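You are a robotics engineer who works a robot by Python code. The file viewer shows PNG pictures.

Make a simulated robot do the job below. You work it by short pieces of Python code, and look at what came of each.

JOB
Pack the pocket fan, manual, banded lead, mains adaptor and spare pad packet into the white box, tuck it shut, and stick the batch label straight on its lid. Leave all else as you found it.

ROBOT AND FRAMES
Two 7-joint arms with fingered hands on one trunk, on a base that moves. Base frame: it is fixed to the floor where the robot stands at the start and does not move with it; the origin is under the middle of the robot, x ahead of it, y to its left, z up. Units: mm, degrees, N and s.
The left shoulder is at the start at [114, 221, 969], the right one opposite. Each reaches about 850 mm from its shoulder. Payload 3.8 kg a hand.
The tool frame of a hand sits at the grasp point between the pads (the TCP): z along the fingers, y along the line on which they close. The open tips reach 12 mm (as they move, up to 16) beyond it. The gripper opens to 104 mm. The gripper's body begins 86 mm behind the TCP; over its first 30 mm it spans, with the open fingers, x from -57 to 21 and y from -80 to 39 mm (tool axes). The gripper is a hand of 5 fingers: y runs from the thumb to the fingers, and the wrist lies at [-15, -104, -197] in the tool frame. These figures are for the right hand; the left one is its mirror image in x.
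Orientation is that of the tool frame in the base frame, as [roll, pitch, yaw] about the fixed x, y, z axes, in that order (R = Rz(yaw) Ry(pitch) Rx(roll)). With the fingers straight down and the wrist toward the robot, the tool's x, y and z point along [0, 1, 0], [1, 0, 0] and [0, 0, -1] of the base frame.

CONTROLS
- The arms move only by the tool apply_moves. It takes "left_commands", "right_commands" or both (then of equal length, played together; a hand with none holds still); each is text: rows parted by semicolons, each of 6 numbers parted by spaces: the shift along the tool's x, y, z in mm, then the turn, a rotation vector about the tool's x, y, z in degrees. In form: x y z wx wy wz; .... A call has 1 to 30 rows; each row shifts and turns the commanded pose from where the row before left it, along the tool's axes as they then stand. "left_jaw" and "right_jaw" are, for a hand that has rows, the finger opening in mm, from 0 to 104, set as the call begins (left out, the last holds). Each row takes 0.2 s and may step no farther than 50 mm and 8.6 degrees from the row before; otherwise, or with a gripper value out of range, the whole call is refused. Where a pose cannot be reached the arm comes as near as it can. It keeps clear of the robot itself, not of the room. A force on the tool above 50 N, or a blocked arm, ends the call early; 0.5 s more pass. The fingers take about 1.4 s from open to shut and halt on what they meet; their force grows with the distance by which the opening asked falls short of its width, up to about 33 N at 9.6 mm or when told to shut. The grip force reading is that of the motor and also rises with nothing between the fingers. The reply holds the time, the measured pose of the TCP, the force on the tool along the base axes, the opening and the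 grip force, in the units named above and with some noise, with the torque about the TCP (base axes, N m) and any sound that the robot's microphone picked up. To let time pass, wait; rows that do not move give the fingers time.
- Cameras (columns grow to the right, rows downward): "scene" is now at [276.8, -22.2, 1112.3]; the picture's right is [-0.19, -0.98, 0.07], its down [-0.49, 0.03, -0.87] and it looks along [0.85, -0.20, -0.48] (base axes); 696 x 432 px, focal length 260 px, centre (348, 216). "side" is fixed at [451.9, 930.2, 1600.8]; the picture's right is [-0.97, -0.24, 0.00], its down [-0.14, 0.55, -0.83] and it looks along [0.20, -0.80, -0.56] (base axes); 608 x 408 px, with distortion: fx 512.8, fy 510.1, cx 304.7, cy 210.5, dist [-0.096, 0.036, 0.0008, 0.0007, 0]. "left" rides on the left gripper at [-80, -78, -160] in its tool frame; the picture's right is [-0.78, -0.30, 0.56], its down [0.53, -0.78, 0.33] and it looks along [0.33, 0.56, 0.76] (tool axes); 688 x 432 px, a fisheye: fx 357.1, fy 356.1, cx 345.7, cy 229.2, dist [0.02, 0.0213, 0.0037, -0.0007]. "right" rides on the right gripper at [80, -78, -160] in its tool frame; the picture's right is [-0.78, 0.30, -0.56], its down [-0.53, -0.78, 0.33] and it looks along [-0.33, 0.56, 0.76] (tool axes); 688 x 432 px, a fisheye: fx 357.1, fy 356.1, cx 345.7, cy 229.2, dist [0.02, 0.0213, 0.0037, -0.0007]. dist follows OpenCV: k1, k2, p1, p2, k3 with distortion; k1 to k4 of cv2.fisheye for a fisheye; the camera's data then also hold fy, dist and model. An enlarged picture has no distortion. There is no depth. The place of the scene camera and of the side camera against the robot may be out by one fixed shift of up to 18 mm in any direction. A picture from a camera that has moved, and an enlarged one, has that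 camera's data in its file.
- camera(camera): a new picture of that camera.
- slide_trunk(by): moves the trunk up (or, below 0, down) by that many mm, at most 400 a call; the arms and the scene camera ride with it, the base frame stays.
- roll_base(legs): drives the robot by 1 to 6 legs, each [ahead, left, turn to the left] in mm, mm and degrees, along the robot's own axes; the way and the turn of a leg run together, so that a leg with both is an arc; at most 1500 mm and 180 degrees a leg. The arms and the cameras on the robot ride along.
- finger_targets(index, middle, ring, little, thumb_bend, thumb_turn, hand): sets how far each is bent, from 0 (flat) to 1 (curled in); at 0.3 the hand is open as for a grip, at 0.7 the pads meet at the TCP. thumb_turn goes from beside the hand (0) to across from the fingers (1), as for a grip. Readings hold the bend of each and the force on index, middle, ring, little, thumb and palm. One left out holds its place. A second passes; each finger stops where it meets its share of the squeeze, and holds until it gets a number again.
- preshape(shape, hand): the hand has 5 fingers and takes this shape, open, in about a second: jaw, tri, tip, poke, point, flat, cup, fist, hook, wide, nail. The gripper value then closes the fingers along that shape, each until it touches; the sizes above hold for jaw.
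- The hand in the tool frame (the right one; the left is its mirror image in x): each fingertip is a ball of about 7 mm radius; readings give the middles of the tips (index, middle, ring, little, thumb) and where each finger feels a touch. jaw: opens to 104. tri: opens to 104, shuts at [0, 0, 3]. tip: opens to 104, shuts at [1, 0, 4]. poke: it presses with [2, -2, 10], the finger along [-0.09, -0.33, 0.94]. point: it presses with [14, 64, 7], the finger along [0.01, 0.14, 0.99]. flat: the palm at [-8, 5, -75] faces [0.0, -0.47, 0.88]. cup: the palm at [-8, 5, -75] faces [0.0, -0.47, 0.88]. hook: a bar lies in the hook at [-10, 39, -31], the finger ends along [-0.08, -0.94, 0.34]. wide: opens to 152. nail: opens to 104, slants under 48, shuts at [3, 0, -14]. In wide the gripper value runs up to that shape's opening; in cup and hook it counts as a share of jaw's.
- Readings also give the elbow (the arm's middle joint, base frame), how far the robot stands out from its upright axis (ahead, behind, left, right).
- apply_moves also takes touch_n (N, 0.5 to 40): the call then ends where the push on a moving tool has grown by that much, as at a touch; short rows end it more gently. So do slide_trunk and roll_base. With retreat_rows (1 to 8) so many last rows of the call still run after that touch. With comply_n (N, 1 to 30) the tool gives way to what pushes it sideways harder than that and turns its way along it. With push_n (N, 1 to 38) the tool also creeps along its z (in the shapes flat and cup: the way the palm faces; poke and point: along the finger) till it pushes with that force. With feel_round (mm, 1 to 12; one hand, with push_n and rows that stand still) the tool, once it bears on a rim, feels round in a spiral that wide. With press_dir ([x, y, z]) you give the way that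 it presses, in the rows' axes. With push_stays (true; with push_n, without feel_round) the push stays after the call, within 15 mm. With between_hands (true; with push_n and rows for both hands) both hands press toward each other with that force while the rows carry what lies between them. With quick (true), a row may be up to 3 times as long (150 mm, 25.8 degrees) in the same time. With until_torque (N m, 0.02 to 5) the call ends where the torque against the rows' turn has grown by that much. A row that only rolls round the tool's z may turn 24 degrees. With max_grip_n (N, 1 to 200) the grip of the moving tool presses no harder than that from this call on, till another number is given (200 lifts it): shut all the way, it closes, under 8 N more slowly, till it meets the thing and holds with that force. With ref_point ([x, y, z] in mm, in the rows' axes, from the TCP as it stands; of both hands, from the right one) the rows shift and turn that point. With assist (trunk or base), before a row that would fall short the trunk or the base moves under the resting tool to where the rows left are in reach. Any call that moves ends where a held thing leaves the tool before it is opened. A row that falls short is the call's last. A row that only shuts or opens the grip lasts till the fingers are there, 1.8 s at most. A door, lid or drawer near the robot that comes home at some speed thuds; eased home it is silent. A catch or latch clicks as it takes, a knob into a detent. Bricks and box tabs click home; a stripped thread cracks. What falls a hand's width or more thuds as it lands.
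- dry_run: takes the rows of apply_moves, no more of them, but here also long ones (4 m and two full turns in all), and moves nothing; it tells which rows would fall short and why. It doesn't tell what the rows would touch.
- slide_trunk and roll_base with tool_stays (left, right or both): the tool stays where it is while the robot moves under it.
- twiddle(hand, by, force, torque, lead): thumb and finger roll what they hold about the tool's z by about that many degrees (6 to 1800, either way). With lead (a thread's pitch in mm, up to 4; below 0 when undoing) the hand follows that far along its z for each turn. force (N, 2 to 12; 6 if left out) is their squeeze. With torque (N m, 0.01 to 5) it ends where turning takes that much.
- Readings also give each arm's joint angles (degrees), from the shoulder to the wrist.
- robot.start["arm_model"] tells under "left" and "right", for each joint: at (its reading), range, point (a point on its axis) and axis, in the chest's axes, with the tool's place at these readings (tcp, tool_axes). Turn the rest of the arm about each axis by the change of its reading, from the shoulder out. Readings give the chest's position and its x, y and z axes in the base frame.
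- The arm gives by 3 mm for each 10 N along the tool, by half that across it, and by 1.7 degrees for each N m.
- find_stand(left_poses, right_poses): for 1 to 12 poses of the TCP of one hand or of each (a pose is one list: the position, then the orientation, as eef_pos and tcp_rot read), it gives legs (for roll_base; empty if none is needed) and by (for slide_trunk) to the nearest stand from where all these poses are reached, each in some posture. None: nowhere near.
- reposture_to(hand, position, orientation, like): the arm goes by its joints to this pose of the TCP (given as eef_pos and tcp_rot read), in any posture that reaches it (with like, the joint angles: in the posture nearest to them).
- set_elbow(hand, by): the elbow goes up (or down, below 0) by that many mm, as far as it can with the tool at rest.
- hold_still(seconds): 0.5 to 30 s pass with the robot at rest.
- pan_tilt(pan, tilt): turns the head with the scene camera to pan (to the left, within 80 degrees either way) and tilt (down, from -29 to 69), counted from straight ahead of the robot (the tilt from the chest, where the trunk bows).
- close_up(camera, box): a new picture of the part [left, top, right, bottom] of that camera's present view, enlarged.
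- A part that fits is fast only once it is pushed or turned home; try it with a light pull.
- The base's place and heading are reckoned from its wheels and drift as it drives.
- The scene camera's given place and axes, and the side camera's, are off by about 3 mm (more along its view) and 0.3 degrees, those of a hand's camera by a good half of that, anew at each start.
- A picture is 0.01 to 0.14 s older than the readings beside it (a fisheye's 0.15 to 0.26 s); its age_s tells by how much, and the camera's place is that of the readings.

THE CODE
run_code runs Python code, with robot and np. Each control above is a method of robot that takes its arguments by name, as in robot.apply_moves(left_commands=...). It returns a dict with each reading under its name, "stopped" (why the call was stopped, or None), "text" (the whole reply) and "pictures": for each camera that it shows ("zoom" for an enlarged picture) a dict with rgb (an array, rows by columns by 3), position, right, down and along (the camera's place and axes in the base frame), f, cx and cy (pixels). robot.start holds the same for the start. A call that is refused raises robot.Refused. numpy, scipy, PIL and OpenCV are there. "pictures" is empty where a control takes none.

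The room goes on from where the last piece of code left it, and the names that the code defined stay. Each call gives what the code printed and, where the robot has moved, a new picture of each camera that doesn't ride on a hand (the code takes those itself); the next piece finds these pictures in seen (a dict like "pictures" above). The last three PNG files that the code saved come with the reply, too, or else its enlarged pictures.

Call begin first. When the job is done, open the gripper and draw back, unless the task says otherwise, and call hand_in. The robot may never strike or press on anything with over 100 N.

Request:
begin()

```text
The code runs in /workdir/runs/start0.
time_s: 0.0
left_eef_pos: [474.1, 47.8, 1001.4]
left_tcp_rot: [-180.0, 0.0, 89.9]
left_contact_force: [-0.5, -0.3, -0.1]
left_wrist_torque: [-0.02, -0.07, 0.02]
left_gripper_width: 103.5
left_finger_force: 0.1
left_shape: jaw
left_bend: [0.3, 0.3, 0.3, 0.3, 0.3, 0.97]
left_finger forces: [0.0, 0.1, 0.0, 0.0, 0.1, 0.0]
left_fingertips: [[-5.8, 57.7, 2.7], [11.0, 59.2, 3.8], [28.2, 60.0, 0.6], [43.2, 57.1, -19.5], [0.6, -58.9, 1.9]]
left_joint angles: [122.1, 30.7, -57.9, 116.5, 76.1, -115.2, 76.3]
left_elbow: [370.1, 349.1, 1034.4]
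right_eef_pos: [442.7, -399.8, 1000.2]
right_tcp_rot: [-179.9, 0.0, 90.1]
right_contact_force: [-0.3, -1.2, -0.2]
right_wrist_torque: [0.0, 0.01, -0.04]
right_gripper_width: 103.7
right_finger_force: 0.2
right_shape: jaw
right_bend: [0.3, 0.3, 0.3, 0.3, 0.3, 0.97]
right_finger forces: [0.0, 0.0, 0.1, 0.0, 0.0, 0.1]
right_fingertips: [[6.0, 58.0, 3.4], [-10.7, 58.3, 4.3], [-27.5, 58.3, 0.3], [-42.3, 57.3, -18.5], [0.9, -59.2, 1.8]]
right_joint angles: [66.1, 121.3, -16.4, 117.3, 115.4, -70.1, 16.2]
right_elbow: [33.7, -476.6, 1091.6]
trunk travel left (down, up): [-75.0, 381.0]
robot x, y, heading: [-1.2, -0.0, 0.2]
stands out: [551.0, 316.0, 417.0, 549.0]
chest position: [77.6, 0.0, 984.7]
chest axes: [[0.9295, 0.0, -0.3689], [0.0, 1.0, 0.0001], [0.3689, -0.0001, 0.9295]]
head pan, tilt: [-11.6, 7.8]
at 0 s; pictures: scene, side
```

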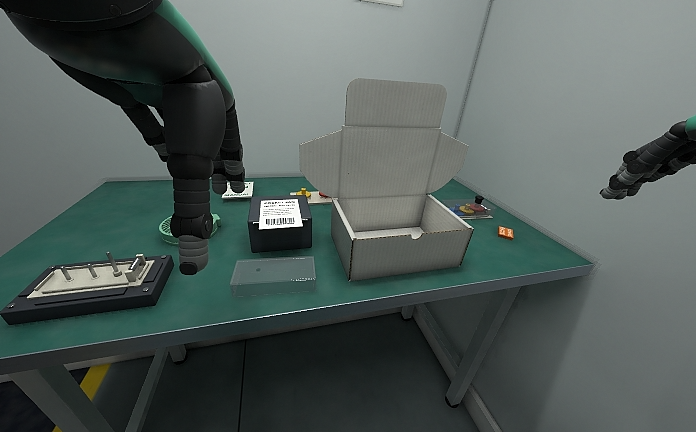

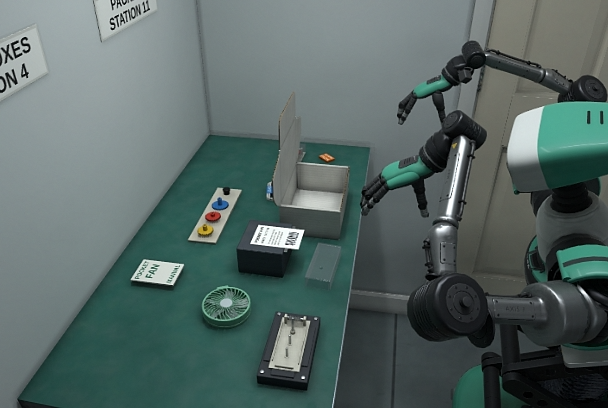

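```python
print(robot.start.keys())
print({k:v for k,v in robot.start['pictures']['scene'].items() if k!='rgb'})
print({k:v for k,v in robot.start['pictures']['side'].items() if k!='rgb'})
print(robot.start['arm_model'])
r=robot.close_up(camera='side',box=[120,140,380,400])
r=robot.close_up(camera='side',box=[240,80,380,240])
r=robot.close_up(camera='scene',box=[400,170,560,270])
```

```text
dict_keys(['stopped', 'text', 'time_s', 'left_eef_pos', 'left_tcp_rot', 'left_contact_force', 'left_wrist_torque', 'left_gripper_width', 'left_finger_force', 'left_shape', 'left_bend', 'left_finger forces', 'left_fingertips', 'left_joint angles', 'left_elbow', 'right_eef_pos', 'right_tcp_rot', 'right_contact_force', 'right_wrist_torque', 'right_gripper_width', 'right_finger_force', 'right_shape', 'right_bend', 'right_finger forces', 'right_fingertips', 'right_joint angles', 'right_elbow', 'trunk travel left (down, up)', 'robot x, y, heading', 'stands out', 'chest position', 'chest axes', 'head pan, tilt', 'pictures', 'arm_model'])
{'position': array([ 276.8,  -22.2, 1112.3]), 'right': array([-0.1869, -0.9796,  0.0741]), 'down': array([-0.4892,  0.0274, -0.8718]), 'along': array([ 0.8519, -0.1992, -0.4843]), 'f': 260.2, 'cx': 348.0, 'cy': 216.0, 'age_s': 0.049}
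{'position': array([ 451.9,  930.2, 1600.8]), 'right': array([-0.9705, -0.2411,  0.    ]), 'down': array([-0.1355,  0.5452, -0.8273]), 'along': array([ 0.1995, -0.8029, -0.5618]), 'f': 512.8, 'cx': 304.7, 'cy': 210.5, 'fy': 510.1, 'dist': array([-0.096 ,  0.036 ,  0.0008,  0.0007,  0.    ]), 'model': 'radial', 'age_s': 0.058}
{'left': {'at': [122.09, 30.7, -57.85, 116.55, 76.12, -115.17, 76.29], 'range': [[-66.0, 170.0], [-23.0, 147.0], [-147.0, 147.0], [2.0, 144.0], [-164.0, 164.0], [-115.0, 115.0], [-172.0, 172.0]], 'point': [[39.6, 152.2, 0.2], [39.6, 221.2, 0.1], [103.4, 265.9, 40.2], [254.8, 348.7, 153.7], [248.8, 260.3, 217.3], [192.9, 64.2, 307.5], [239.8, 64.2, 278.9]], 'axis': [[0.0, -1.0, 0.0001], [-0.5314, 0.0001, 0.8471], [-0.7284, -0.5106, -0.4569], [0.6801, -0.4576, -0.5728], [0.2509, 0.8794, -0.4046], [-0.5056, -0.2373, -0.8295], [-0.8538, -0.0005, 0.5206]], 'slides': [False, False, False, False, False, False, False], 'tcp': [362.7, 49.3, 162.6], 'tool_axes': [[-0.0006, 1.0, -0.0001], [0.9296, 0.0006, 0.3686], [0.3686, 0.0002, -0.9296]]}, 'right': {'at': [66.06, 121.29, -16.44, 117.34, 115.43, -70.14, 16.18], 'range': [[-66.0, 170.0], [-23.0, 147.0], [-147.0, 147.0], [2.0, 144.0], [-164.0, 164.0], [-115.0, 115.0], [-172.0, 172.0]], 'point': [[39.6, -152.0, 0.2], [39.6, -221.0, 0.2], [-2.0, -295.9, 18.6], [-81.0, -474.9, 84.7], [-5.4, -471.9, 163.3], [164.1, -413.5, 296.0], [211.0, -413.5, 267.4]], 'axis': [[0.0, -1.0, 0.0001], [-0.4056, -0.0001, -0.9141], [-0.4748, -0.8545, 0.2107], [-0.6344, 0.4982, 0.591], [0.7599, 0.2619, 0.5949], [0.1446, -0.9604, 0.2381], [0.8542, -0.0004, -0.52]], 'slides': [False, False, False, False, False, False, False], 'tcp': [334.0, -398.5, 151.2], 'tool_axes': [[0.0004, 1.0, -0.0001], [0.9293, -0.0003, 0.3692], [0.3692, -0.0002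, -0.9293]]}}
at 0 s; pictures: 002_zoom.png, 003_zoom.png, 004_zoom.png
```

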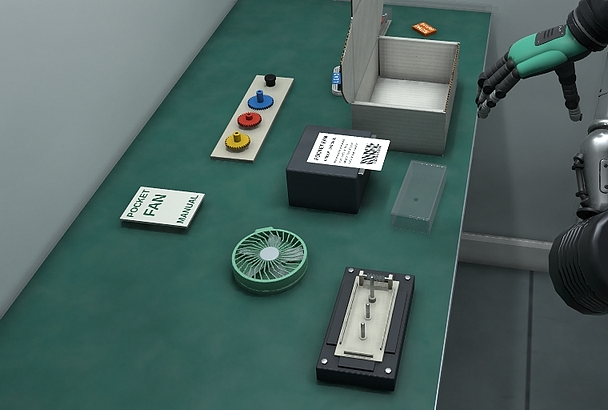

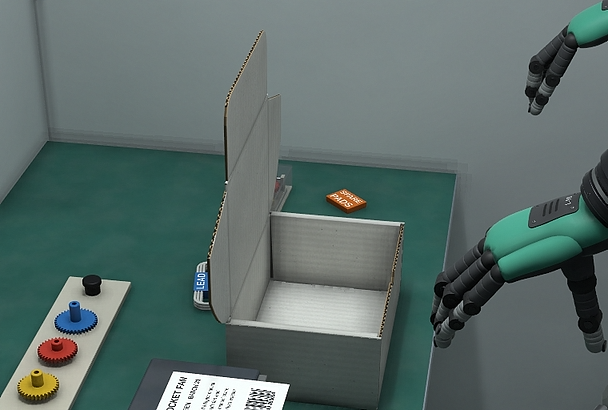

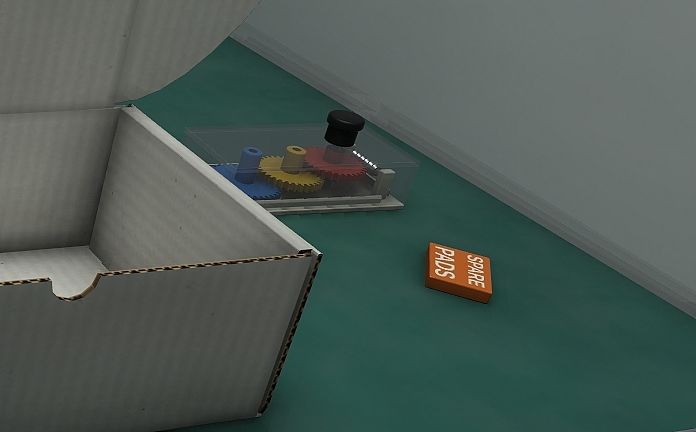

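```python
import cv2, os
from PIL import Image
from scipy.spatial.transform import Rotation as Rot
np.set_printoptions(precision=1, suppress=True, linewidth=160)
def ray(p,uv):
    u,v=uv
    fx=p['f']; fy=p.get('fy',fx)
    K=np.array([[fx,0,p['cx']],[0,fy,p['cy']],[0,0,1.]])
    m=p.get('model')
    if m=='radial':
        x,y=cv2.undistortPoints(np.array([[[u,v]]],float),K,np.array(p['dist'],float))[0,0]
    elif m is not None and 'fish' in m:
        x,y=cv2.fisheye.undistortPoints(np.array([[[u,v]]],float),K,np.array(p['dist'],float))[0,0]
    else:
        x,y=(u-p['cx'])/fx,(v-p['cy'])/fy
    d=np.array(p['right'])*x+np.array(p['down'])*y+np.array(p['along'])
    return np.array(p['position'],float),d/np.linalg.norm(d)
def onz(p,uv,z):
    o,d=ray(p,uv); return o+d*(z-o[2])/d[2]
def onplane(p,uv,pt,n):
    o,d=ray(p,uv); n=np.array(n,float); return o+d*np.dot(np.array(pt)-o,n)/np.dot(d,n)
def tri(*obs):
    A=np.zeros((3,3));b=np.zeros(3);rs=[]
    for p,uv in obs:
        o,d=ray(p,uv);M=np.eye(3)-np.outer(d,d);A+=M;b+=M@o;rs.append((o,M))
    X=np.linalg.solve(A,b)
    return X,[round(float(np.linalg.norm(M@(X-o))),1) for o,M in rs]
def proj(p,X):
    X=np.atleast_2d(np.array(X,float))-np.array(p['position'])
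    c=np.stack([X@np.array(p['right']),X@np.array(p['down']),X@np.array(p['along'])],1)
    fx=p['f']; fy=p.get('fy',fx)
    K=np.array([[fx,0,p['cx']],[0,fy,p['cy']],[0,0,1.]])
    m=p.get('model')
    if m=='radial':
        return cv2.projectPoints(c,np.zeros(3),np.zeros(3),K,np.array(p['dist'],float))[0][:,0]
    elif m is not None and 'fish' in m:
        return cv2.fisheye.projectPoints(c[None],np.zeros(3),np.zeros(3),K,np.array(p['dist'],float))[0][0]
    return np.stack([c[:,0]/c[:,2]*fx+p['cx'],c[:,1]/c[:,2]*fy+p['cy']],1)
def save(p,name,s=1):
    im=Image.fromarray(p['rgb'] if isinstance(p,dict) else p)
    if s!=1: im=im.resize((int(im.width*s),int(im.height*s)),Image.LANCZOS)
    im.save(name+'.png')
def cam(c,name=None,s=1):
    r=robot.camera(camera=c); p=r['pictures'][c]
    if name: save(p,name,s)
    return p
def zoom(c,box,name=None):
    r=robot.close_up(camera=c,box=[int(b) for b in box]); p=r['pictures']['zoom']
    if name: save(p,name)
    return p
S0=robot.start['pictures']['scene']; D0=robot.start['pictures']['side']
pl=cam('left','l'); pr=cam('right','r')
print({k:v for k,v in pl.items() if k!='rgb'})
print(tri((S0,(506,232)),(D0,(327,157))))
print(tri((S0,(595,265)),(D0,(369,148))))
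print(tri((S0,(354,239)),(D0,(342,213))))
print(tri((S0,(474,228)),(D0,(349,166))))
print(tri((S0,(349,280)),(D0,(340,239))))
```

```text
{'position': array([ 396.6,  -30.2, 1161.4]), 'right': array([-0.3, -0.8, -0.6]), 'down': array([-0.8,  0.5, -0.3]), 'along': array([ 0.6,  0.3, -0.8]), 'f': 357.1, 'cx': 345.7, 'cy': 229.2, 'fy': 356.1, 'dist': array([ 0.,  0.,  0., -0.]), 'model': 'fisheye', 'age_s': 0.218}
(array([ 742.3, -544.3,  792.1]), [3.9, 3.9])
(array([ 621.1, -687.5,  772. ]), [1.7, 1.7])
(array([ 615.6, -114.8,  877.2]), [0.5, 0.5])
(array([ 639.2, -353.1,  876. ]), [3.5, 3.5])
(array([ 615.9, -114.3,  792.4]), [3.4, 3.4])
at 0 s; pictures: l.png, r.png
```

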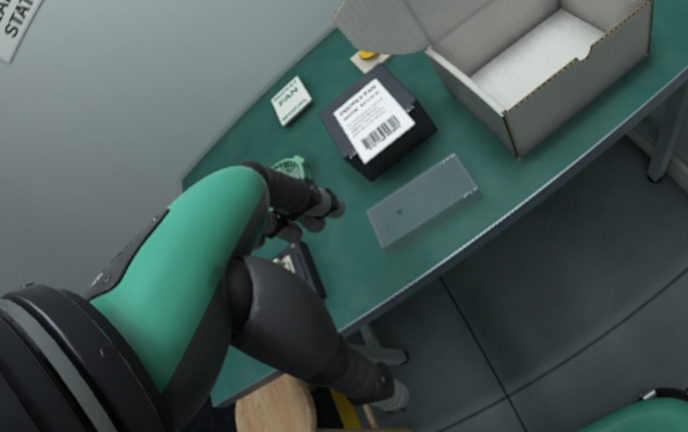

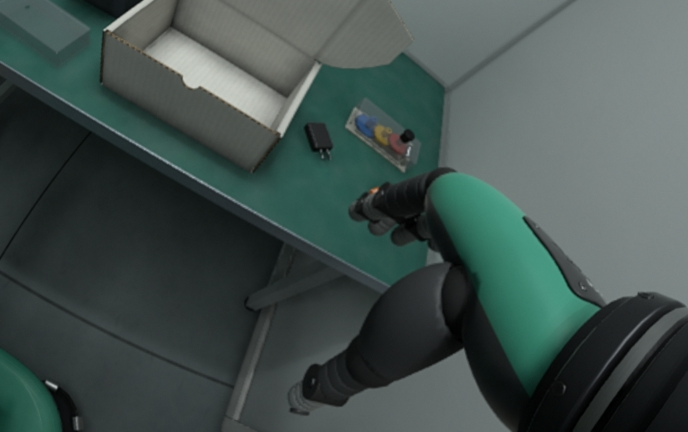

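```python
np.set_printoptions(precision=2, suppress=True, linewidth=160)
Z1=zoom('scene',[280,60,500,300],'a')
Z2=zoom('scene',[230,180,330,300],'b')
Z3=zoom('right',[270,80,430,200],'c')
print(Z1['rgb'].shape,{k:v for k,v in Z1.items() if k!='rgb'})
```

```text
(432, 696, 3) {'position': array([ 276.8,  -22.2, 1112.3]), 'right': array([-0.19, -0.98,  0.07]), 'down': array([-0.49,  0.03, -0.87]), 'along': array([ 0.85, -0.2 , -0.48]), 'f': 468.3, 'cx': 272.4, 'cy': 280.8, 'age_s': 0.049}
at 0 s; pictures: a.png, b.png, c.png
```

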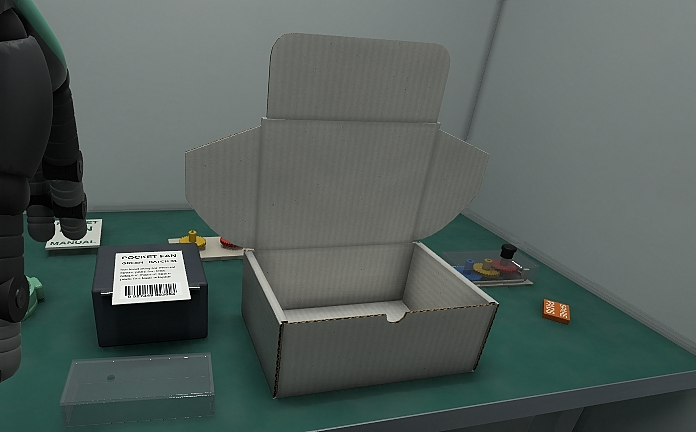

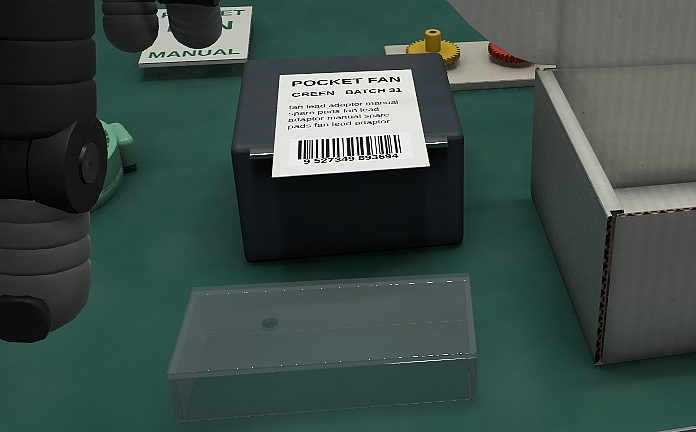

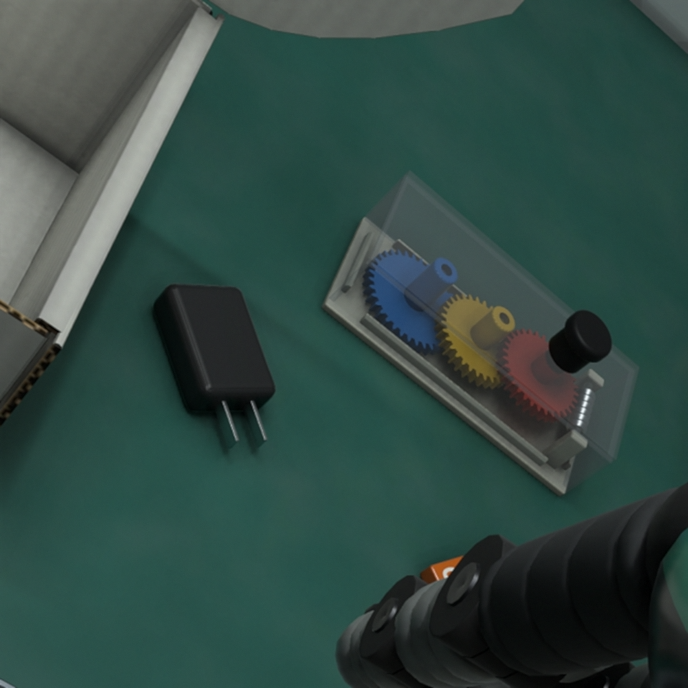

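```python
PR0=pr; PL0=pl
r=robot.slide_trunk(by=300); print(r['text'])
r=robot.pan_tilt(pan=-15,tilt=35); print(r['text'])
S1=cam('scene','s1')
pl=cam('left','l'); pr=cam('right','r')
```

```text
time_s: 4.4
left_eef_pos: [474.7, 48.4, 1300.6]
left_tcp_rot: [179.9, 0.0, 89.9]
left_contact_force: [0.8, -0.3, -0.3]
left_wrist_torque: [0.02, 0.03, 0.03]
left_gripper_width: 103.5
left_finger_force: 0.0
left_shape: jaw
left_bend: [0.3, 0.3, 0.3, 0.3, 0.3, 0.97]
left_finger forces: [0.1, 0.0, 0.0, 0.0, 0.0, 0.1]
left_fingertips: [[-5.8, 57.7, 2.7], [11.0, 59.2, 3.8], [28.2, 60.0, 0.6], [43.2, 57.1, -19.5], [0.6, -58.9, 1.9]]
left_joint angles: [88.2, 24.3, -53.2, 102.8, 56.2, -111.8, 59.8]
left_elbow: [292.5, 320.5, 1303.9]
right_eef_pos: [444.5, -398.5, 1298.7]
right_tcp_rot: [179.8, 0.1, 90.1]
right_contact_force: [-0.2, -0.3, 0.1]
right_wrist_torque: [-0.03, 0.01, -0.01]
right_gripper_width: 103.7
right_finger_force: 0.0
right_shape: jaw
right_bend: [0.3, 0.3, 0.3, 0.3, 0.3, 0.97]
right_finger forces: [0.1, 0.1, 0.1, 0.0, 0.0, 0.1]
right_fingertips: [[6.0, 58.0, 3.4], [-10.7, 58.3, 4.3], [-27.5, 58.3, 0.3], [-42.3, 57.3, -18.5], [0.9, -59.2, 1.8]]
right_joint angles: [7.5, 108.6, 14.5, 105.5, 101.4, -69.1, 20.6]
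right_elbow: [32.7, -498.8, 1405.2]
trunk travel left (down, up): [-375.0, 81.0]
robot x, y, heading: [-1.1, -0.0, 0.2]
stands out: [551.0, 316.0, 393.0, 567.0]
chest position: [-24.2, 0.2, 1302.8]
chest axes: [[0.9998, 0.0, -0.0204], [0.0, 1.0, 0.0001], [0.0204, -0.0001, 0.9998]]
head pan, tilt: [-11.6, 7.8]
time_s: 5.7
left_eef_pos: [475.5, 48.1, 1299.7]
left_tcp_rot: [179.9, 0.0, 89.9]
left_contact_force: [-0.2, 0.3, 0.8]
left_wrist_torque: [0.01, 0.02, -0.02]
left_gripper_width: 103.5
left_finger_force: 0.1
left_shape: jaw
left_bend: [0.3, 0.3, 0.3, 0.3, 0.3, 0.97]
left_finger forces: [0.0, 0.0, 0.0, 0.1, 0.1, 0.1]
left_fingertips: [[-5.8, 57.7, 2.7], [11.0, 59.2, 3.8], [28.2, 60.0, 0.6], [43.2, 57.1, -19.5], [0.6, -58.9, 1.9]]
left_joint angles: [88.3, 24.3, -53.2, 102.8, 56.2, -111.8, 59.8]
left_elbow: [292.5, 320.5, 1303.9]
right_eef_pos: [443.6, -398.0, 1300.3]
right_tcp_rot: [179.7, 0.1, 90.1]
right_contact_force: [0.0, 0.5, -0.3]
right_wrist_torque: [-0.01, -0.04, 0.0]
right_gripper_width: 103.7
right_finger_force: 0.0
right_shape: jaw
right_bend: [0.3, 0.3, 0.3, 0.3, 0.3, 0.97]
right_finger forces: [0.1, 0.1, 0.0, 0.0, 0.0, 0.1]
right_fingertips: [[6.0, 58.0, 3.4], [-10.7, 58.3, 4.3], [-27.5, 58.3, 0.3], [-42.3, 57.3, -18.5], [0.9, -59.2, 1.8]]
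right_joint angles: [7.5, 108.7, 14.5, 105.4, 101.4, -69.2, 20.6]
right_elbow: [32.7, -498.8, 1405.2]
trunk travel left (down, up): [-375.0, 81.0]
robot x, y, heading: [-1.2, -0.0, 0.2]
stands out: [551.0, 316.0, 393.0, 567.0]
chest position: [-24.6, -0.5, 1302.1]
chest axes: [[0.9998, 0.0, -0.02], [0.0, 1.0, 0.0001], [0.02, -0.0001, 0.9998]]
head pan, tilt: [-15.0, 35.0]
at 6 s; pictures: scene, side, s1.png, l.png, r.png
```

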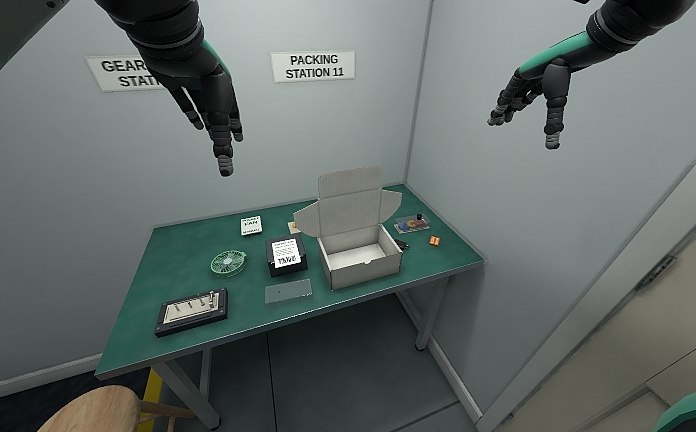

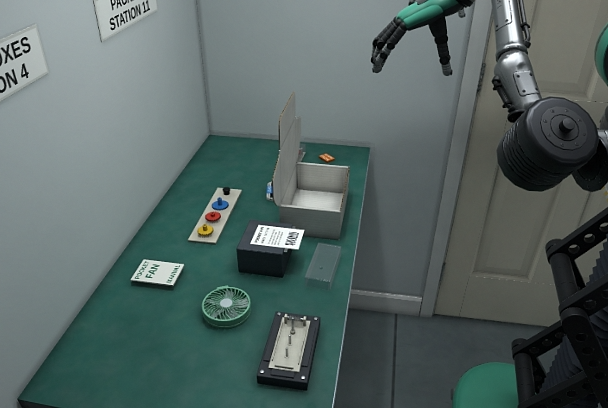

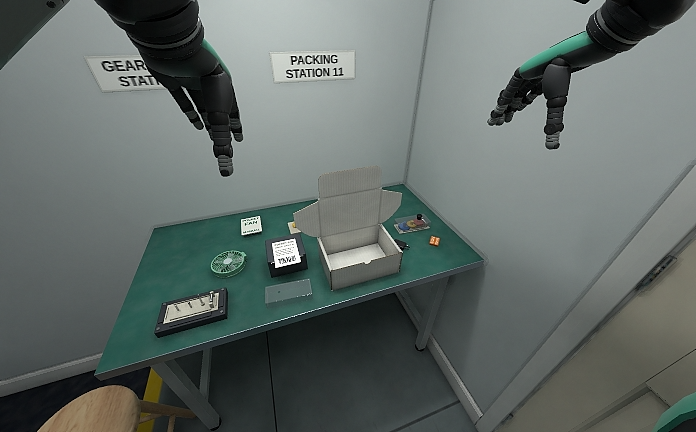

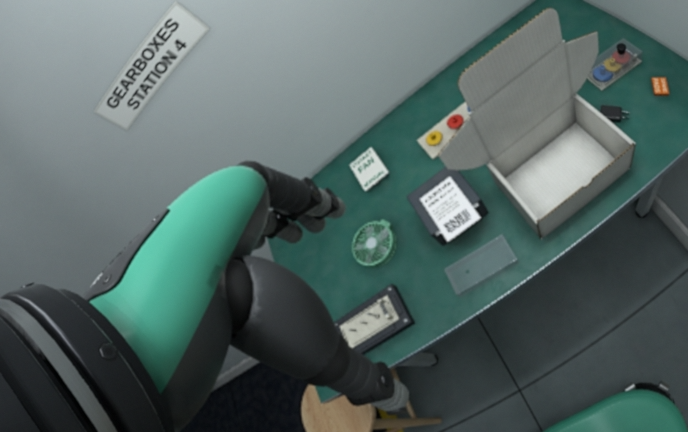

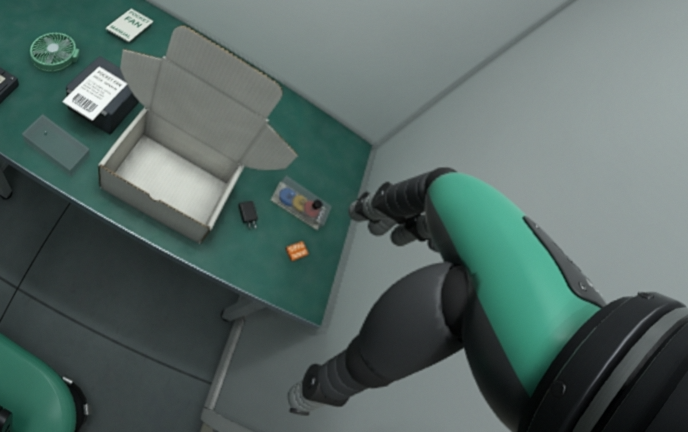

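```python
PL1=pl;PR1=pr
ZL1=zoom('left',[430,0,650,240],'a')
ZR1=zoom('right',[90,20,310,250],'b')
ZS1=zoom('scene',[285,160,425,300],'c')
```

```text
at 6 s; pictures: a.png, b.png, c.png
```

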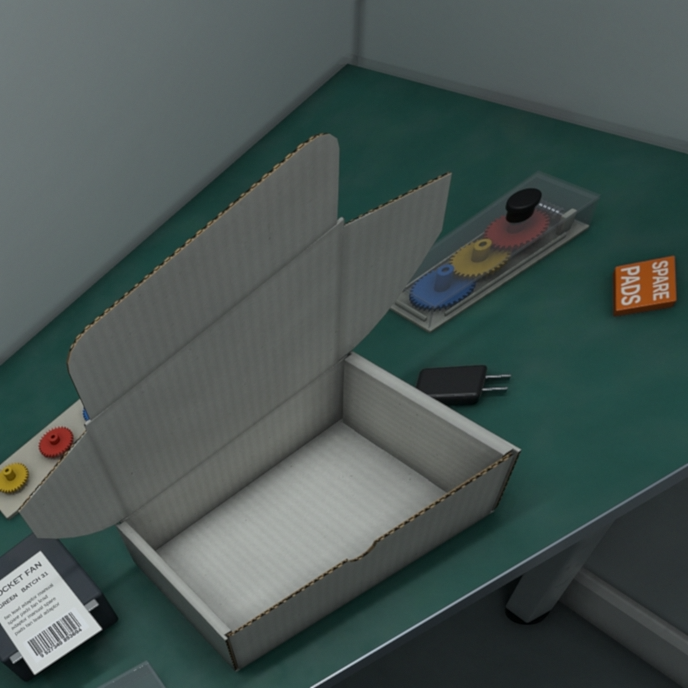

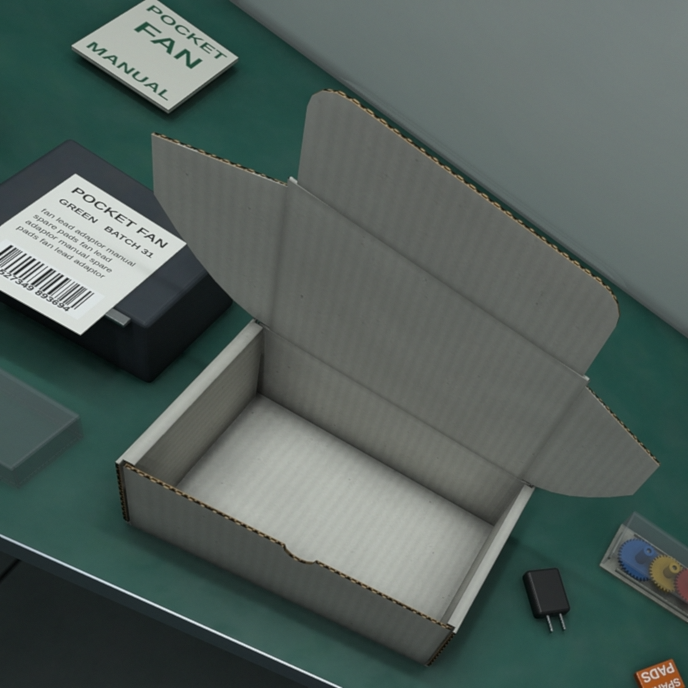

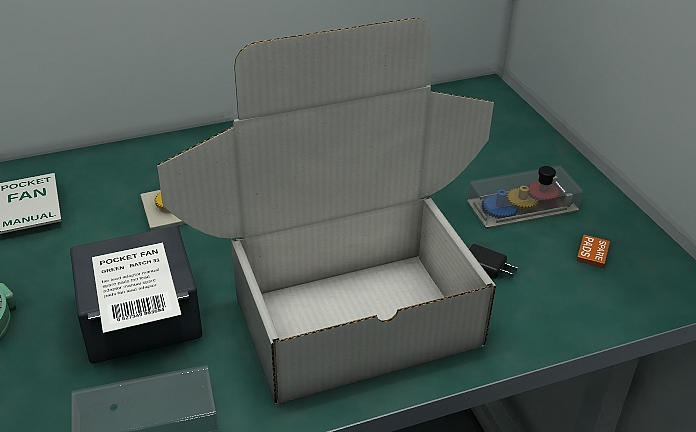

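```python
pts={
'FL top':[(ZL1,(229,637)),(ZR1,(117,462)),(ZS1,(272,342)),(Z1,(281,323))],
'FR top':[(ZL1,(520,451)),(ZR1,(455,632)),(ZS1,(495,286)),(Z1,(498,304))],
'FL bot':[(ZL1,(237,670)),(ZR1,(126,520)),(ZS1,(276,403)),(Z1,(275,398))],
'FR bot':[(ZL1,(495,512)),(ZR1,(429,665)),(ZS1,(485,346)),(Z1,(474,372))],
'BL top':[(ZL1,(119,523)),(ZR1,(254,320)),(ZS1,(232,240)),(Z1,(245,250))],
'BR top':[(ZL1,(353,353)),(ZR1,(533,487)),(ZS1,(430,198)),(Z1,(420,242))],
'lid L':[(ZL1,(86,423)),(ZR1,(291,178)),(ZS1,(234,121)),(Z1,(262,118))],
'lid R':[(ZL1,(341,218)),(ZR1,(588,378)),(ZS1,(430,86)),(Z1,(440,123))],
'ear L':[(ZL1,(20,509)),(ZR1,(153,133)),(ZS1,(158,164)),(Z1,(185,152))],
'ear R':[(ZL1,(451,173)),(ZR1,(660,463)),(ZS1,(493,102)),(Z1,(490,153))],
'inner BR':[(ZL1,(342,420)),(ZS1,(418,256)),(Z1,(403,300))],
'label FL':[(ZL1,(34,674)),(ZS1,(103,332)),(Z1,(112,305))],
'label FR':[(ZL1,(101,629)),(ZR1,(81,334)),(ZS1,(181,315)),(Z1,(191,299))],
'label BR':[(ZL1,(40,551)),(ZR1,(187,245)),(ZS1,(163,243)),(Z1,(181,250))],
'label BL':[(ZR1,(76,174)),(ZS1,(92,257)),(Z1,(116,253))],
'adap':[(ZL1,(452,381)),(ZR1,(547,590))],
'pads':[(ZL1,(645,283)),(ZS1,(594,248)),(Z1,(557,309))],
}
for k,o in pts.items():
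    print(k,*tri(*o), '| hands only', tri(*o[:2])[0])
ZD1=zoom('side',[230,130,350,230],'a')
ZD2=zoom('side',[120,230,280,340],'b')
```

```text
FL top [ 608.42 -108.25  881.32] [4.7, 1.5, 3.2, 2.4] | hands only [ 612.11 -104.57  873.97]
FR top [ 625.3  -336.17  879.82] [6.5, 2.5, 5.3, 2.0] | hands only [ 631.51 -335.75  867.62]
FL bot [ 609.48 -108.4   793.05] [6.3, 2.8, 4.2, 4.0] | hands only [ 614.39 -103.34  783.02]
FR bot [ 625.82 -336.47  791.82] [7.3, 4.3, 5.9, 2.7] | hands only [ 632.45 -335.48  778.06]
BL top [759.37 -96.89 880.54] [4.6, 1.3, 2.8, 2.8] | hands only [764.58 -93.11 873.68]
BR top [ 774.8  -324.51  880.53] [5.9, 3.1, 5.1, 2.2] | hands only [ 781.81 -323.07  871.88]
lid L [ 761.8  -108.11 1026.49] [4.9, 1.3, 3.4, 2.5] | hands only [ 767.35 -104.22 1020.93]
lid R [ 776.62 -313.07 1026.71] [5.6, 2.6, 4.7, 2.9] | hands only [ 782.89 -311.04 1021.07]
ear L [755.62 -31.19 992.73] [4.5, 1.4, 3.6, 2.7] | hands only [759.83 -26.62 987.96]
ear R [ 780.66 -390.08  993.75] [5.7, 3.2, 4.4, 2.6] | hands only [ 787.61 -389.64  986.82]
inner BR [ 770.82 -316.77  796.4 ] [7.0, 3.7, 3.5] | hands only [ 775.62 -317.48  790.98]
label FL [678.86  43.51 862.01] [6.7, 3.2, 3.5] | hands only [677.7   45.07 863.59]
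label FR [681.99 -31.31 863.87] [6.6, 1.6, 3.8, 3.9] | hands only [688.67 -24.65 852.54]
label BR [793.22 -24.64 864.66] [6.4, 0.7, 3.9, 3.1] | hands only [802.43 -17.99 852.45]
label BL [786.78  47.32 866.4 ] [2.7, 1.0, 1.7] | hands only [785.72  47.45 868.29]
adap [ 745.74 -385.09  799.41] [1.6, 1.6] | hands only [ 745.74 -385.09  799.41]
pads [ 726.56 -522.92  800.02] [7.2, 5.4, 1.8] | hands only [ 731.79 -527.3   792.9 ]
at 6 s; pictures: a.png, b.png
```

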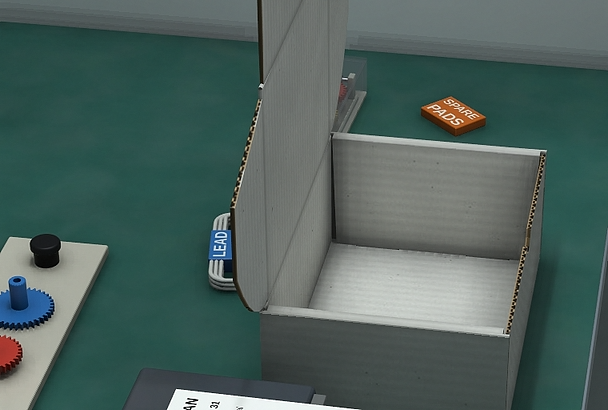

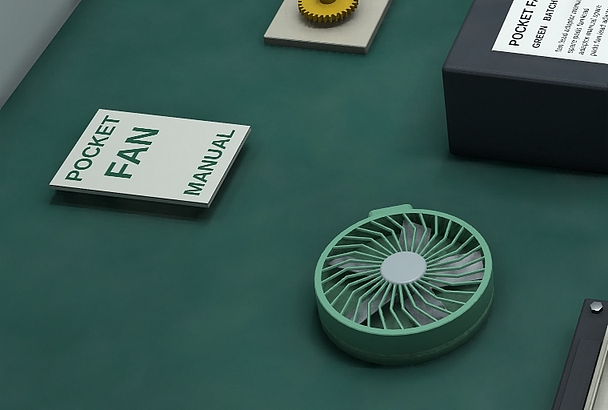

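```python
from scipy.optimize import least_squares
def shifted(p,s):
    q=dict(p); q['position']=np.array(p['position'])+s; return q
def res(s):
    out=[]
    for k,o in pts.items():
        if len(o)<3: continue
        oo=[(shifted(p,s) if (p is ZS1 or p is Z1) else p,uv) for p,uv in o]
        X,_=tri(*oo)
        for p,uv in oo:
            a,d=ray(p,uv); out+=list((np.eye(3)-np.outer(d,d))@(X-a))
    return out
sol=least_squares(res,np.zeros(3),diff_step=None,x_scale=5); SH=sol.x; print(SH,np.std(sol.fun))
for k,o in pts.items():
    oo=[(shifted(p,SH) if (p is ZS1 or p is Z1) else p,uv) for p,uv in o]
    print(k,*tri(*oo))

ST={}
def upd(r):
    for k,v in r.items():
        if k not in('pictures','text'): ST[k]=v
    return r
def Rm(rpy): return Rot.from_euler('xyz',rpy,degrees=True).as_matrix()
def rpy(R): return Rot.from_matrix(R).as_euler('xyz',degrees=True)
def pose(h): return np.array(ST[h+'_eef_pos'],float),Rm(ST[h+'_tcp_rot'])
def Rax(ax,deg):
    ax={'x':[1,0,0],'y':[0,1,0],'z':[0,0,1]}.get(ax,ax) if isinstance(ax,str) else ax
    ax=np.array(ax,float); return Rot.from_rotvec(ax/np.linalg.norm(ax)*np.radians(deg)).as_matrix()
RD=np.array([[0,1,0],[1,0,0],[0,0,-1.]]).T
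def Rdown(yaw=0,tilt=0,roll=0):
    # yaw about base z; tilt>0 : fingers point forward (away from wrist); roll about the horizontal forward axis
    return Rax('z',yaw)@Rax('x',roll)@Rax('y',-tilt)@RD
def interp(p0,R0,p1,R1,step=30,astep=7,n=None):
    rv=Rot.from_matrix(R0.T@R1).as_rotvec()
    if n is None: n=max(1,int(np.ceil(max(np.linalg.norm(p1-p0)/step,np.degrees(np.linalg.norm(rv))/astep))))
    return [(p0+(p1-p0)*i/n,R0@Rot.from_rotvec(rv*i/n).as_matrix()) for i in range(1,n+1)]
def torows(p0,R0,path):
    rows=[]
    for p,R in path:
        d=R0.T@(p-p0); w=np.degrees(Rot.from_matrix(R0.T@R).as_rotvec())
        rows.append(' '.join('%.3f'%x for x in list(d)+list(w))); p0,R0=p,R
    return rows
def brief(r,hs=('left','right')):
    if isinstance(hs,str): hs=(hs,)
    for h in hs:
        print(h,'pos',r[h+'_eef_pos'],'rot',r[h+'_tcp_rot'],'F',r[h+'_contact_force'],'w',r[h+'_gripper_width'],'ff',r[h+'_finger forces'],'elb',r[h+'_elbow'],'q',r[h+'_joint angles'])
    if r['stopped']: print('STOPPED:',r['stopped'])
    known=('time_s','left_','right_','trunk travel','robot x','stands out','chest ','head pan')
    for l in r['text'].split('\n'):
        if l.strip() and not l.startswith(known): print('  >>',l)
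def now():
    return upd(robot.hold_still(seconds=0.5))
r=now(); brief(r); print(r.keys())
```

```text
[ 2.45  8.53 -5.18] 0.7576181694072613
FL top [ 612.55 -103.74  873.56] [1.2, 0.8, 0.6, 1.2]
FR top [ 630.54 -334.64  871.25] [2.4, 1.7, 0.6, 1.7]
FL bot [ 613.66 -103.94  784.42] [1.2, 1.3, 0.7, 0.6]
FR bot [ 631.12 -335.01  782.07] [3.5, 3.0, 1.2, 1.0]
BL top [765.51 -92.29 872.29] [1.1, 0.6, 0.8, 0.7]
BR top [ 781.94 -322.84  871.82] [2.2, 2.1, 1.0, 1.4]
lid L [ 768.31 -103.59 1019.56] [0.9, 0.8, 0.8, 0.9]
lid R [ 783.77 -311.2  1019.81] [1.1, 1.4, 0.7, 0.5]
ear L [761.66 -25.78 985.59] [0.8, 0.6, 0.6, 1.0]
ear R [ 787.9  -389.22  986.52] [2.5, 2.5, 0.9, 0.9]
inner BR [ 775.72 -313.03  789.36] [0.5, 0.1, 0.6]
label FL [681.54  49.49 856.44] [1.6, 0.7, 0.9]
label FR [686.66 -26.03 856.05] [1.5, 0.9, 1.3, 1.2]
label BR [799.54 -19.25 856.36] [1.2, 0.7, 1.5, 1.2]
label BL [794.93  55.74 856.74] [0.7, 1.1, 0.5]
adap [ 745.74 -385.09  799.41] [1.6, 1.6]
pads [ 731.15 -520.44  793.29] [0.9, 1.4, 0.9]
left pos [475.6, 48.1, 1299.8] rot [179.9, 0.0, 89.9] F [0.5, -0.1, 0.3] w 103.5 ff [0.0, 0.0, 0.0, 0.0, 0.1, 0.0] elb [292.5, 320.5, 1303.9] q [88.3, 24.3, -53.2, 102.8, 56.2, -111.8, 59.8]
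right pos [443.6, -398.0, 1300.4] rot [179.7, 0.1, 90.1] F [-0.3, -0.8, -0.6] w 103.7 ff [0.1, 0.1, 0.0, 0.0, 0.0, 0.0] elb [32.7, -498.8, 1405.2] q [7.5, 108.7, 14.6, 105.4, 101.4, -69.2, 20.6]
dict_keys(['stopped', 'text', 'time_s', 'left_eef_pos', 'left_tcp_rot', 'left_contact_force', 'left_mean force', 'left_wrist_torque', 'left_gripper_width', 'left_finger_force', 'left_shape', 'left_bend', 'left_finger forces', 'left_fingertips', 'left_joint angles', 'left_elbow', 'right_eef_pos', 'right_tcp_rot', 'right_contact_force', 'right_mean force', 'right_wrist_torque', 'right_gripper_width', 'right_finger_force', 'right_shape', 'right_bend', 'right_finger forces', 'right_fingertips', 'right_joint angles', 'right_elbow', 'trunk travel left (down, up)', 'robot x, y, heading', 'stands out', 'chest position', 'chest axes', 'head pan, tilt', 'pictures'])
at 6 s; pictures: scene, side
```

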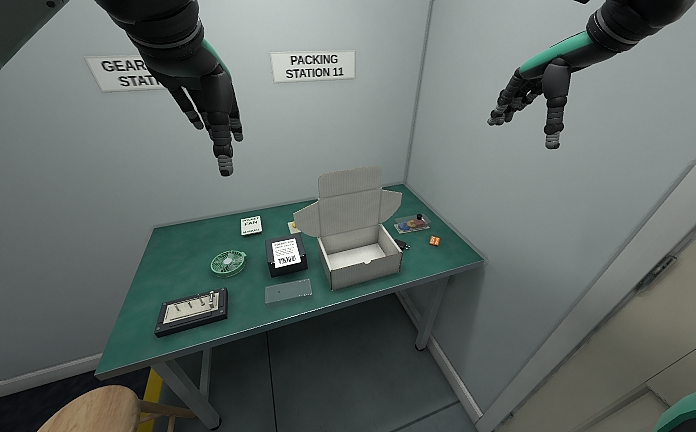

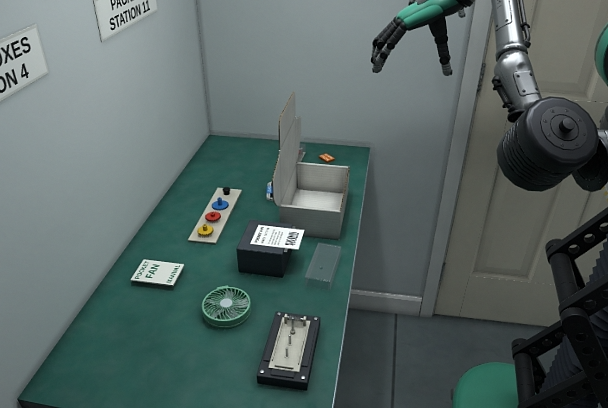

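```python
ZD1s=shifted(ZD1,SH); ZD2s=shifted(ZD2,SH); D0s=shifted(D0,SH); S1s=shifted(S1,SH)
print(proj(ZD1s,[[612.5,-103.7,873.5],[630.5,-334.6,871.3],[765.5,-92.3,872.3],[782,-322.8,871.8]]))
ZT=783
for n,uv in dict(FR=(485,259),BR=(404,184),BL=(154,228),FL=(95,374),fan=(228,263),man=(251,225)).items(): print(n,onz(S1s,uv,ZT))
for n,uv in dict(FR=(369,147),BR=(210,135),BL=(19,403)).items(): print(n,onz(D0s,uv,ZT))
print('lead',onz(ZD1s,(222,213),ZT+15),onz(ZD1s,(222,280),ZT+15),onz(ZD1s,(208,250),ZT+15))
print('fan',tri((ZD2s,(403,268)),(PL1,(371,243)),(PR1,(52,50))))
print('man',[onz(ZD2s,uv,ZT+10) for uv in [(99,109),(251,126),(209,205),(50,185)]])
print('man',[tri((ZD2s,a),(ZR1,b)) for a,b in [((99,109),(238,60)),((251,126),(168,110)),((209,205),(72,46))]])
print(robot.find_stand(left_poses=[[960,130,800,180,0,90],[800,190,800,180,0,90],[700,-200,810,180,0,90]]))
```

```text
[[523.61 342.48]
 [557.12 161.2 ]
 [278.25 320.57]
 [344.54 143.2 ]]
FR [ 609.33 -649.53  783.  ]
BR [1172.87 -603.49  783.  ]
BL [1091.56  516.5   783.  ]
FL [522.97 474.49 783.  ]
fan [815.81 212.95 783.  ]
man [1014.63  144.17  783.  ]
FR [ 621.65 -658.76  783.  ]
BR [1195.45 -616.3   783.  ]
BL [1104.6   526.72  783.  ]
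lead [ 877.48 -326.17  798.  ] [ 850.25 -238.11  798.  ] [ 871.93 -274.    798.  ]
fan (array([803.72, 208.06, 808.24]), [8.6, 2.4, 7.5])
man [array([1072.91,   96.6 ,  793.  ]), array([966.22,  88.22, 793.  ]), array([958.9 , 165.37, 793.  ]), array([1065.76,  172.7 ,  793.  ])]
man [(array([1060.08,  108.45,  799.22]), [6.4, 6.4]), (array([955.23,  99.98, 800.13]), [5.5, 5.5]), (array([949.37, 174.63, 799.09]), [4.9, 4.9])]
{'stopped': None, 'text': 'legs: [[300.0, -75.0, 0.0]]\nby: -200.0', 'legs': [[300.0, -75.0, 0.0]], 'by': -200.0, 'pictures': {}}
at 6 s; pictures: scene, side
```

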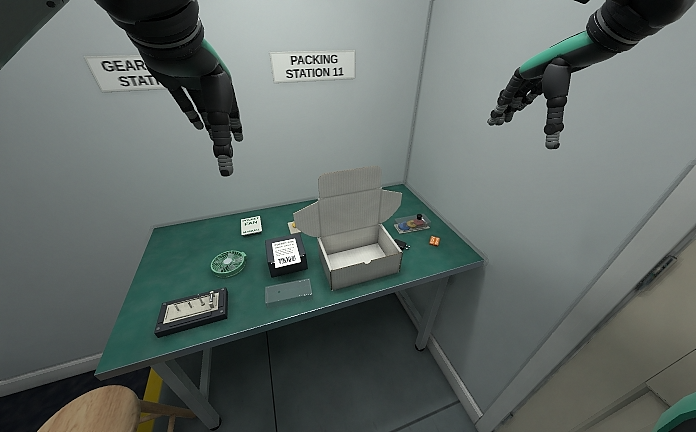

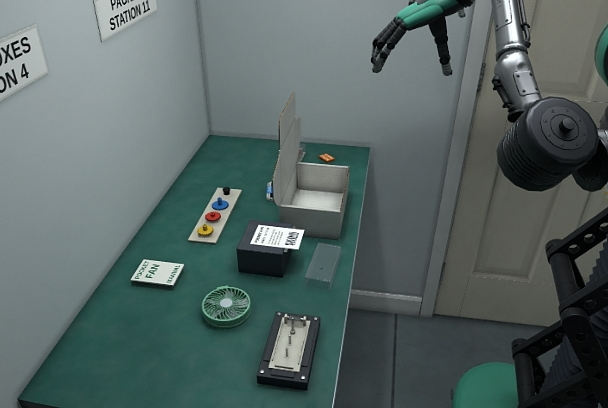

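```python
Xb=np.array([[612.5,-103.7,873.5],[630.5,-334.6,871.3],[765.5,-92.3,872.3],[782,-322.8,871.8],[761.7,-25.8,985.6],[768.3,-103.6,1019.6]])
ub=np.array([(509,335),(547,152),(263,309),(333,134),(231,207),(260,87)],float)
sol=least_squares(lambda s:np.r_[(proj(shifted(ZD1,s),Xb)-ub).ravel(),s*0.1],np.zeros(3),x_scale=5); SHD=sol.x; print(SHD,sol.fun)
ZD1s=shifted(ZD1,SHD); ZD2s=shifted(ZD2,SHD); D0s=shifted(D0,SHD)
print('lead',onz(ZD1s,(222,213),ZT+15),onz(ZD1s,(222,280),ZT+15),onz(ZD1s,(208,250),ZT+15))
print('fan',tri((ZD2s,(403,268)),(PL1,(371,243)),(PR1,(52,50))))
print('man',[tri((ZD2s,a),(ZR1,b)) for a,b in [((99,109),(238,60)),((251,126),(168,110)),((209,205),(72,46))]])
def moves(h,path,jaw=None,start=None,quiet=False,**kw):
    p0,R0=start if start is not None else pose(h)
    rows=torows(p0,R0,path)
    for i in range(0,len(rows),30):
        a={h+'_commands':';'.join(rows[i:i+30])}
        if jaw is not None: a[h+'_jaw']=jaw
        r=upd(robot.apply_moves(**a,**kw))
        if r['stopped']: break
    if not quiet: brief(r,h)
    return r
def plan(h,wps,step=30,astep=7):
    p0,R0=pose(h); path=[]
    for w in wps:
        p1=np.array(w[0],float) if w[0] is not None else p0
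        R1=w[1] if w[1] is not None else R0
        path+=interp(p0,R0,p1,R1,step,astep); p0,R0=p1,R1
    return path
def go(h,p=None,R=None,step=30,astep=7,**kw):
    return moves(h,plan(h,[(p,R)],step,astep),**kw)
def gow(h,wps,step=30,astep=7,**kw):
    return moves(h,plan(h,wps,step,astep),**kw)
def dry(h,wps):
    p0,R0=pose(h)
    path=[]; p,R=p0,R0
    for w in wps:
        p=np.array(w[0],float) if w[0] is not None else p; R=w[1] if w[1] is not None else R
        path.append((p,R))
    r=robot.dry_run(**{h+'_commands':';'.join(torows(p0,R0,path))}); print(r['text']); return r
r=upd(robot.roll_base(legs=[[220,0,0]])); brief(r); print(r['robot x, y, heading'],r['stands out'])
```

```text
[ -4.57   1.49 -16.1 ] [ 1.92 -2.53 -0.67 -0.8   0.79  1.56 -0.61 -0.78  0.71  0.17 -2.24  2.18 -0.46  0.15 -1.61]
lead [ 864.67 -315.89  798.  ] [ 837.81 -229.04  798.  ] [ 859.2  -264.44  798.  ]
fan (array([799.47, 207.38, 808.31]), [1.6, 3.3, 4.3])
man [(array([1052.61,  107.12,  798.36]), [0.6, 0.6]), (array([948.59,  99.06, 799.11]), [0.2, 0.2]), (array([942.64, 173.35, 798.25]), [0.8, 0.8])]
left pos [692.9, 51.3, 1302.4] rot [179.8, 0.0, 90.2] F [-0.1, 0.0, 0.0] w 103.5 ff [0.0, 0.1, 0.0, 0.1, 0.1, 0.0] elb [511.5, 320.7, 1305.1] q [88.3, 24.4, -53.1, 102.8, 56.2, -111.8, 59.7]
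right pos [663.8, -398.2, 1302.1] rot [-180.0, 0.0, 90.3] F [0.9, 0.4, 0.4] w 103.7 ff [0.0, 0.0, 0.0, 0.0, 0.0, 0.0] elb [255.4, -495.2, 1404.7] q [7.2, 109.0, 14.8, 105.2, 101.9, -69.3, 20.5]
[219.1, -1.3, 0.4] [549.0, 356.0, 394.0, 567.0]
at 9 s; pictures: scene, side
```

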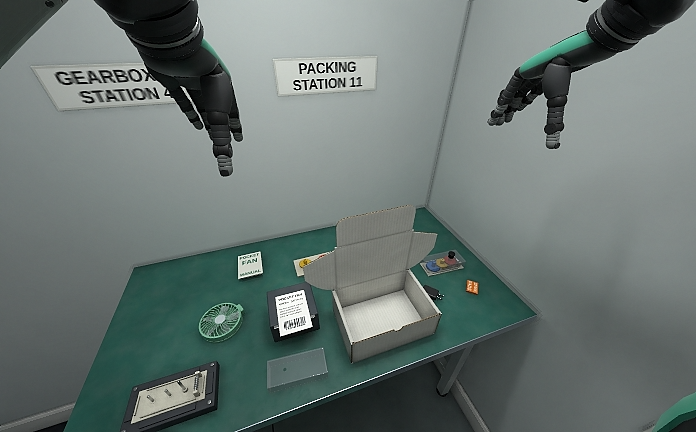

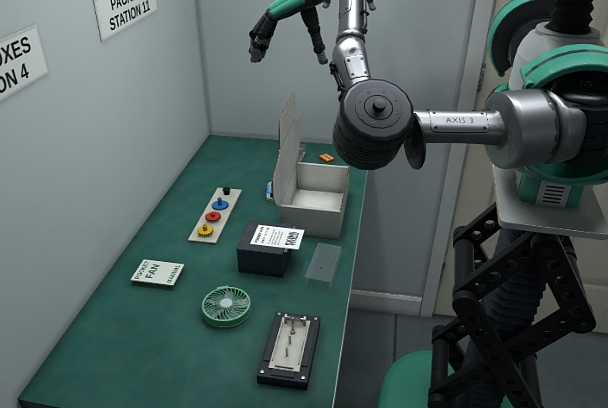

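```python
dry('right',[([900,-400,1250],Rdown(10,0))])
dry('left',[([800,250,1100],Rdown(0,0))])
```

```text
every row is in reach
right fingertips at the last pose, as now bent (base frame): [[958.0, -383.0, 1246.0], [962.0, -399.0, 1245.0], [965.0, -416.0, 1249.0], [965.0, -431.0, 1268.0], [843.0, -409.0, 1247.0]]
every row is in reach
left fingertips at the last pose, as now bent (base frame): [[859.0, 244.0, 1096.0], [860.0, 261.0, 1095.0], [861.0, 278.0, 1099.0], [858.0, 293.0, 1118.0], [742.0, 250.0, 1097.0]]
at 9 s; pictures: scene, side
```

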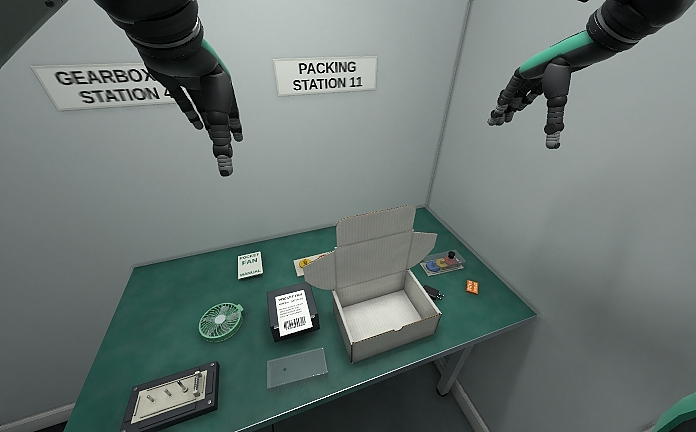

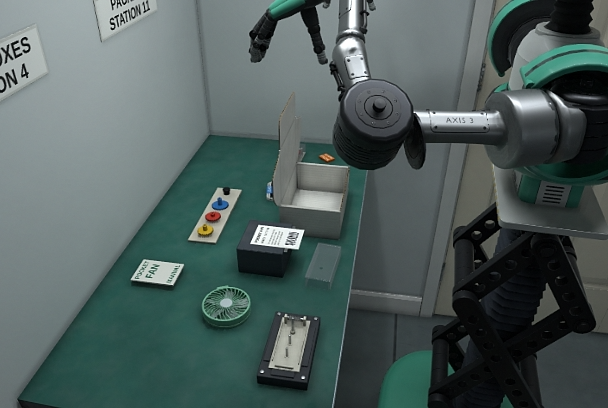

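```python
go('right',[900,-400,1250],Rdown(10,0))
go('left',[800,250,1100],Rdown(0,0))
PL2=cam('left','l'); PR2=cam('right','r')
```

```text
right pos [899.1, -397.1, 1246.8] rot [-180.0, 0.3, 100.2] F [-0.5, -1.3, 0.2] w 103.7 ff [0.0, 0.0, 0.0, 0.1, 0.1, 0.0] elb [483.3, -356.8, 1388.9] q [-65.9, 147.2, 55.8, 28.3, 129.6, -62.2, -20.8]
  >> right joints allow a turn about the tool's z of: [40.0, 0.0]
left pos [799.4, 250.3, 1100.3] rot [179.9, 0.0, 90.2] F [-0.3, -0.5, 0.2] w 103.5 ff [0.1, 0.0, 0.0, 0.0, 0.0, 0.0] elb [420.4, 439.1, 1237.9] q [67.0, 52.4, -59.4, 95.3, 53.6, -72.5, 38.8]
  >> left joints allow a turn about the tool's z of: [100.0, -130.0]
at 14 s; pictures: scene, side, l.png, r.png
```

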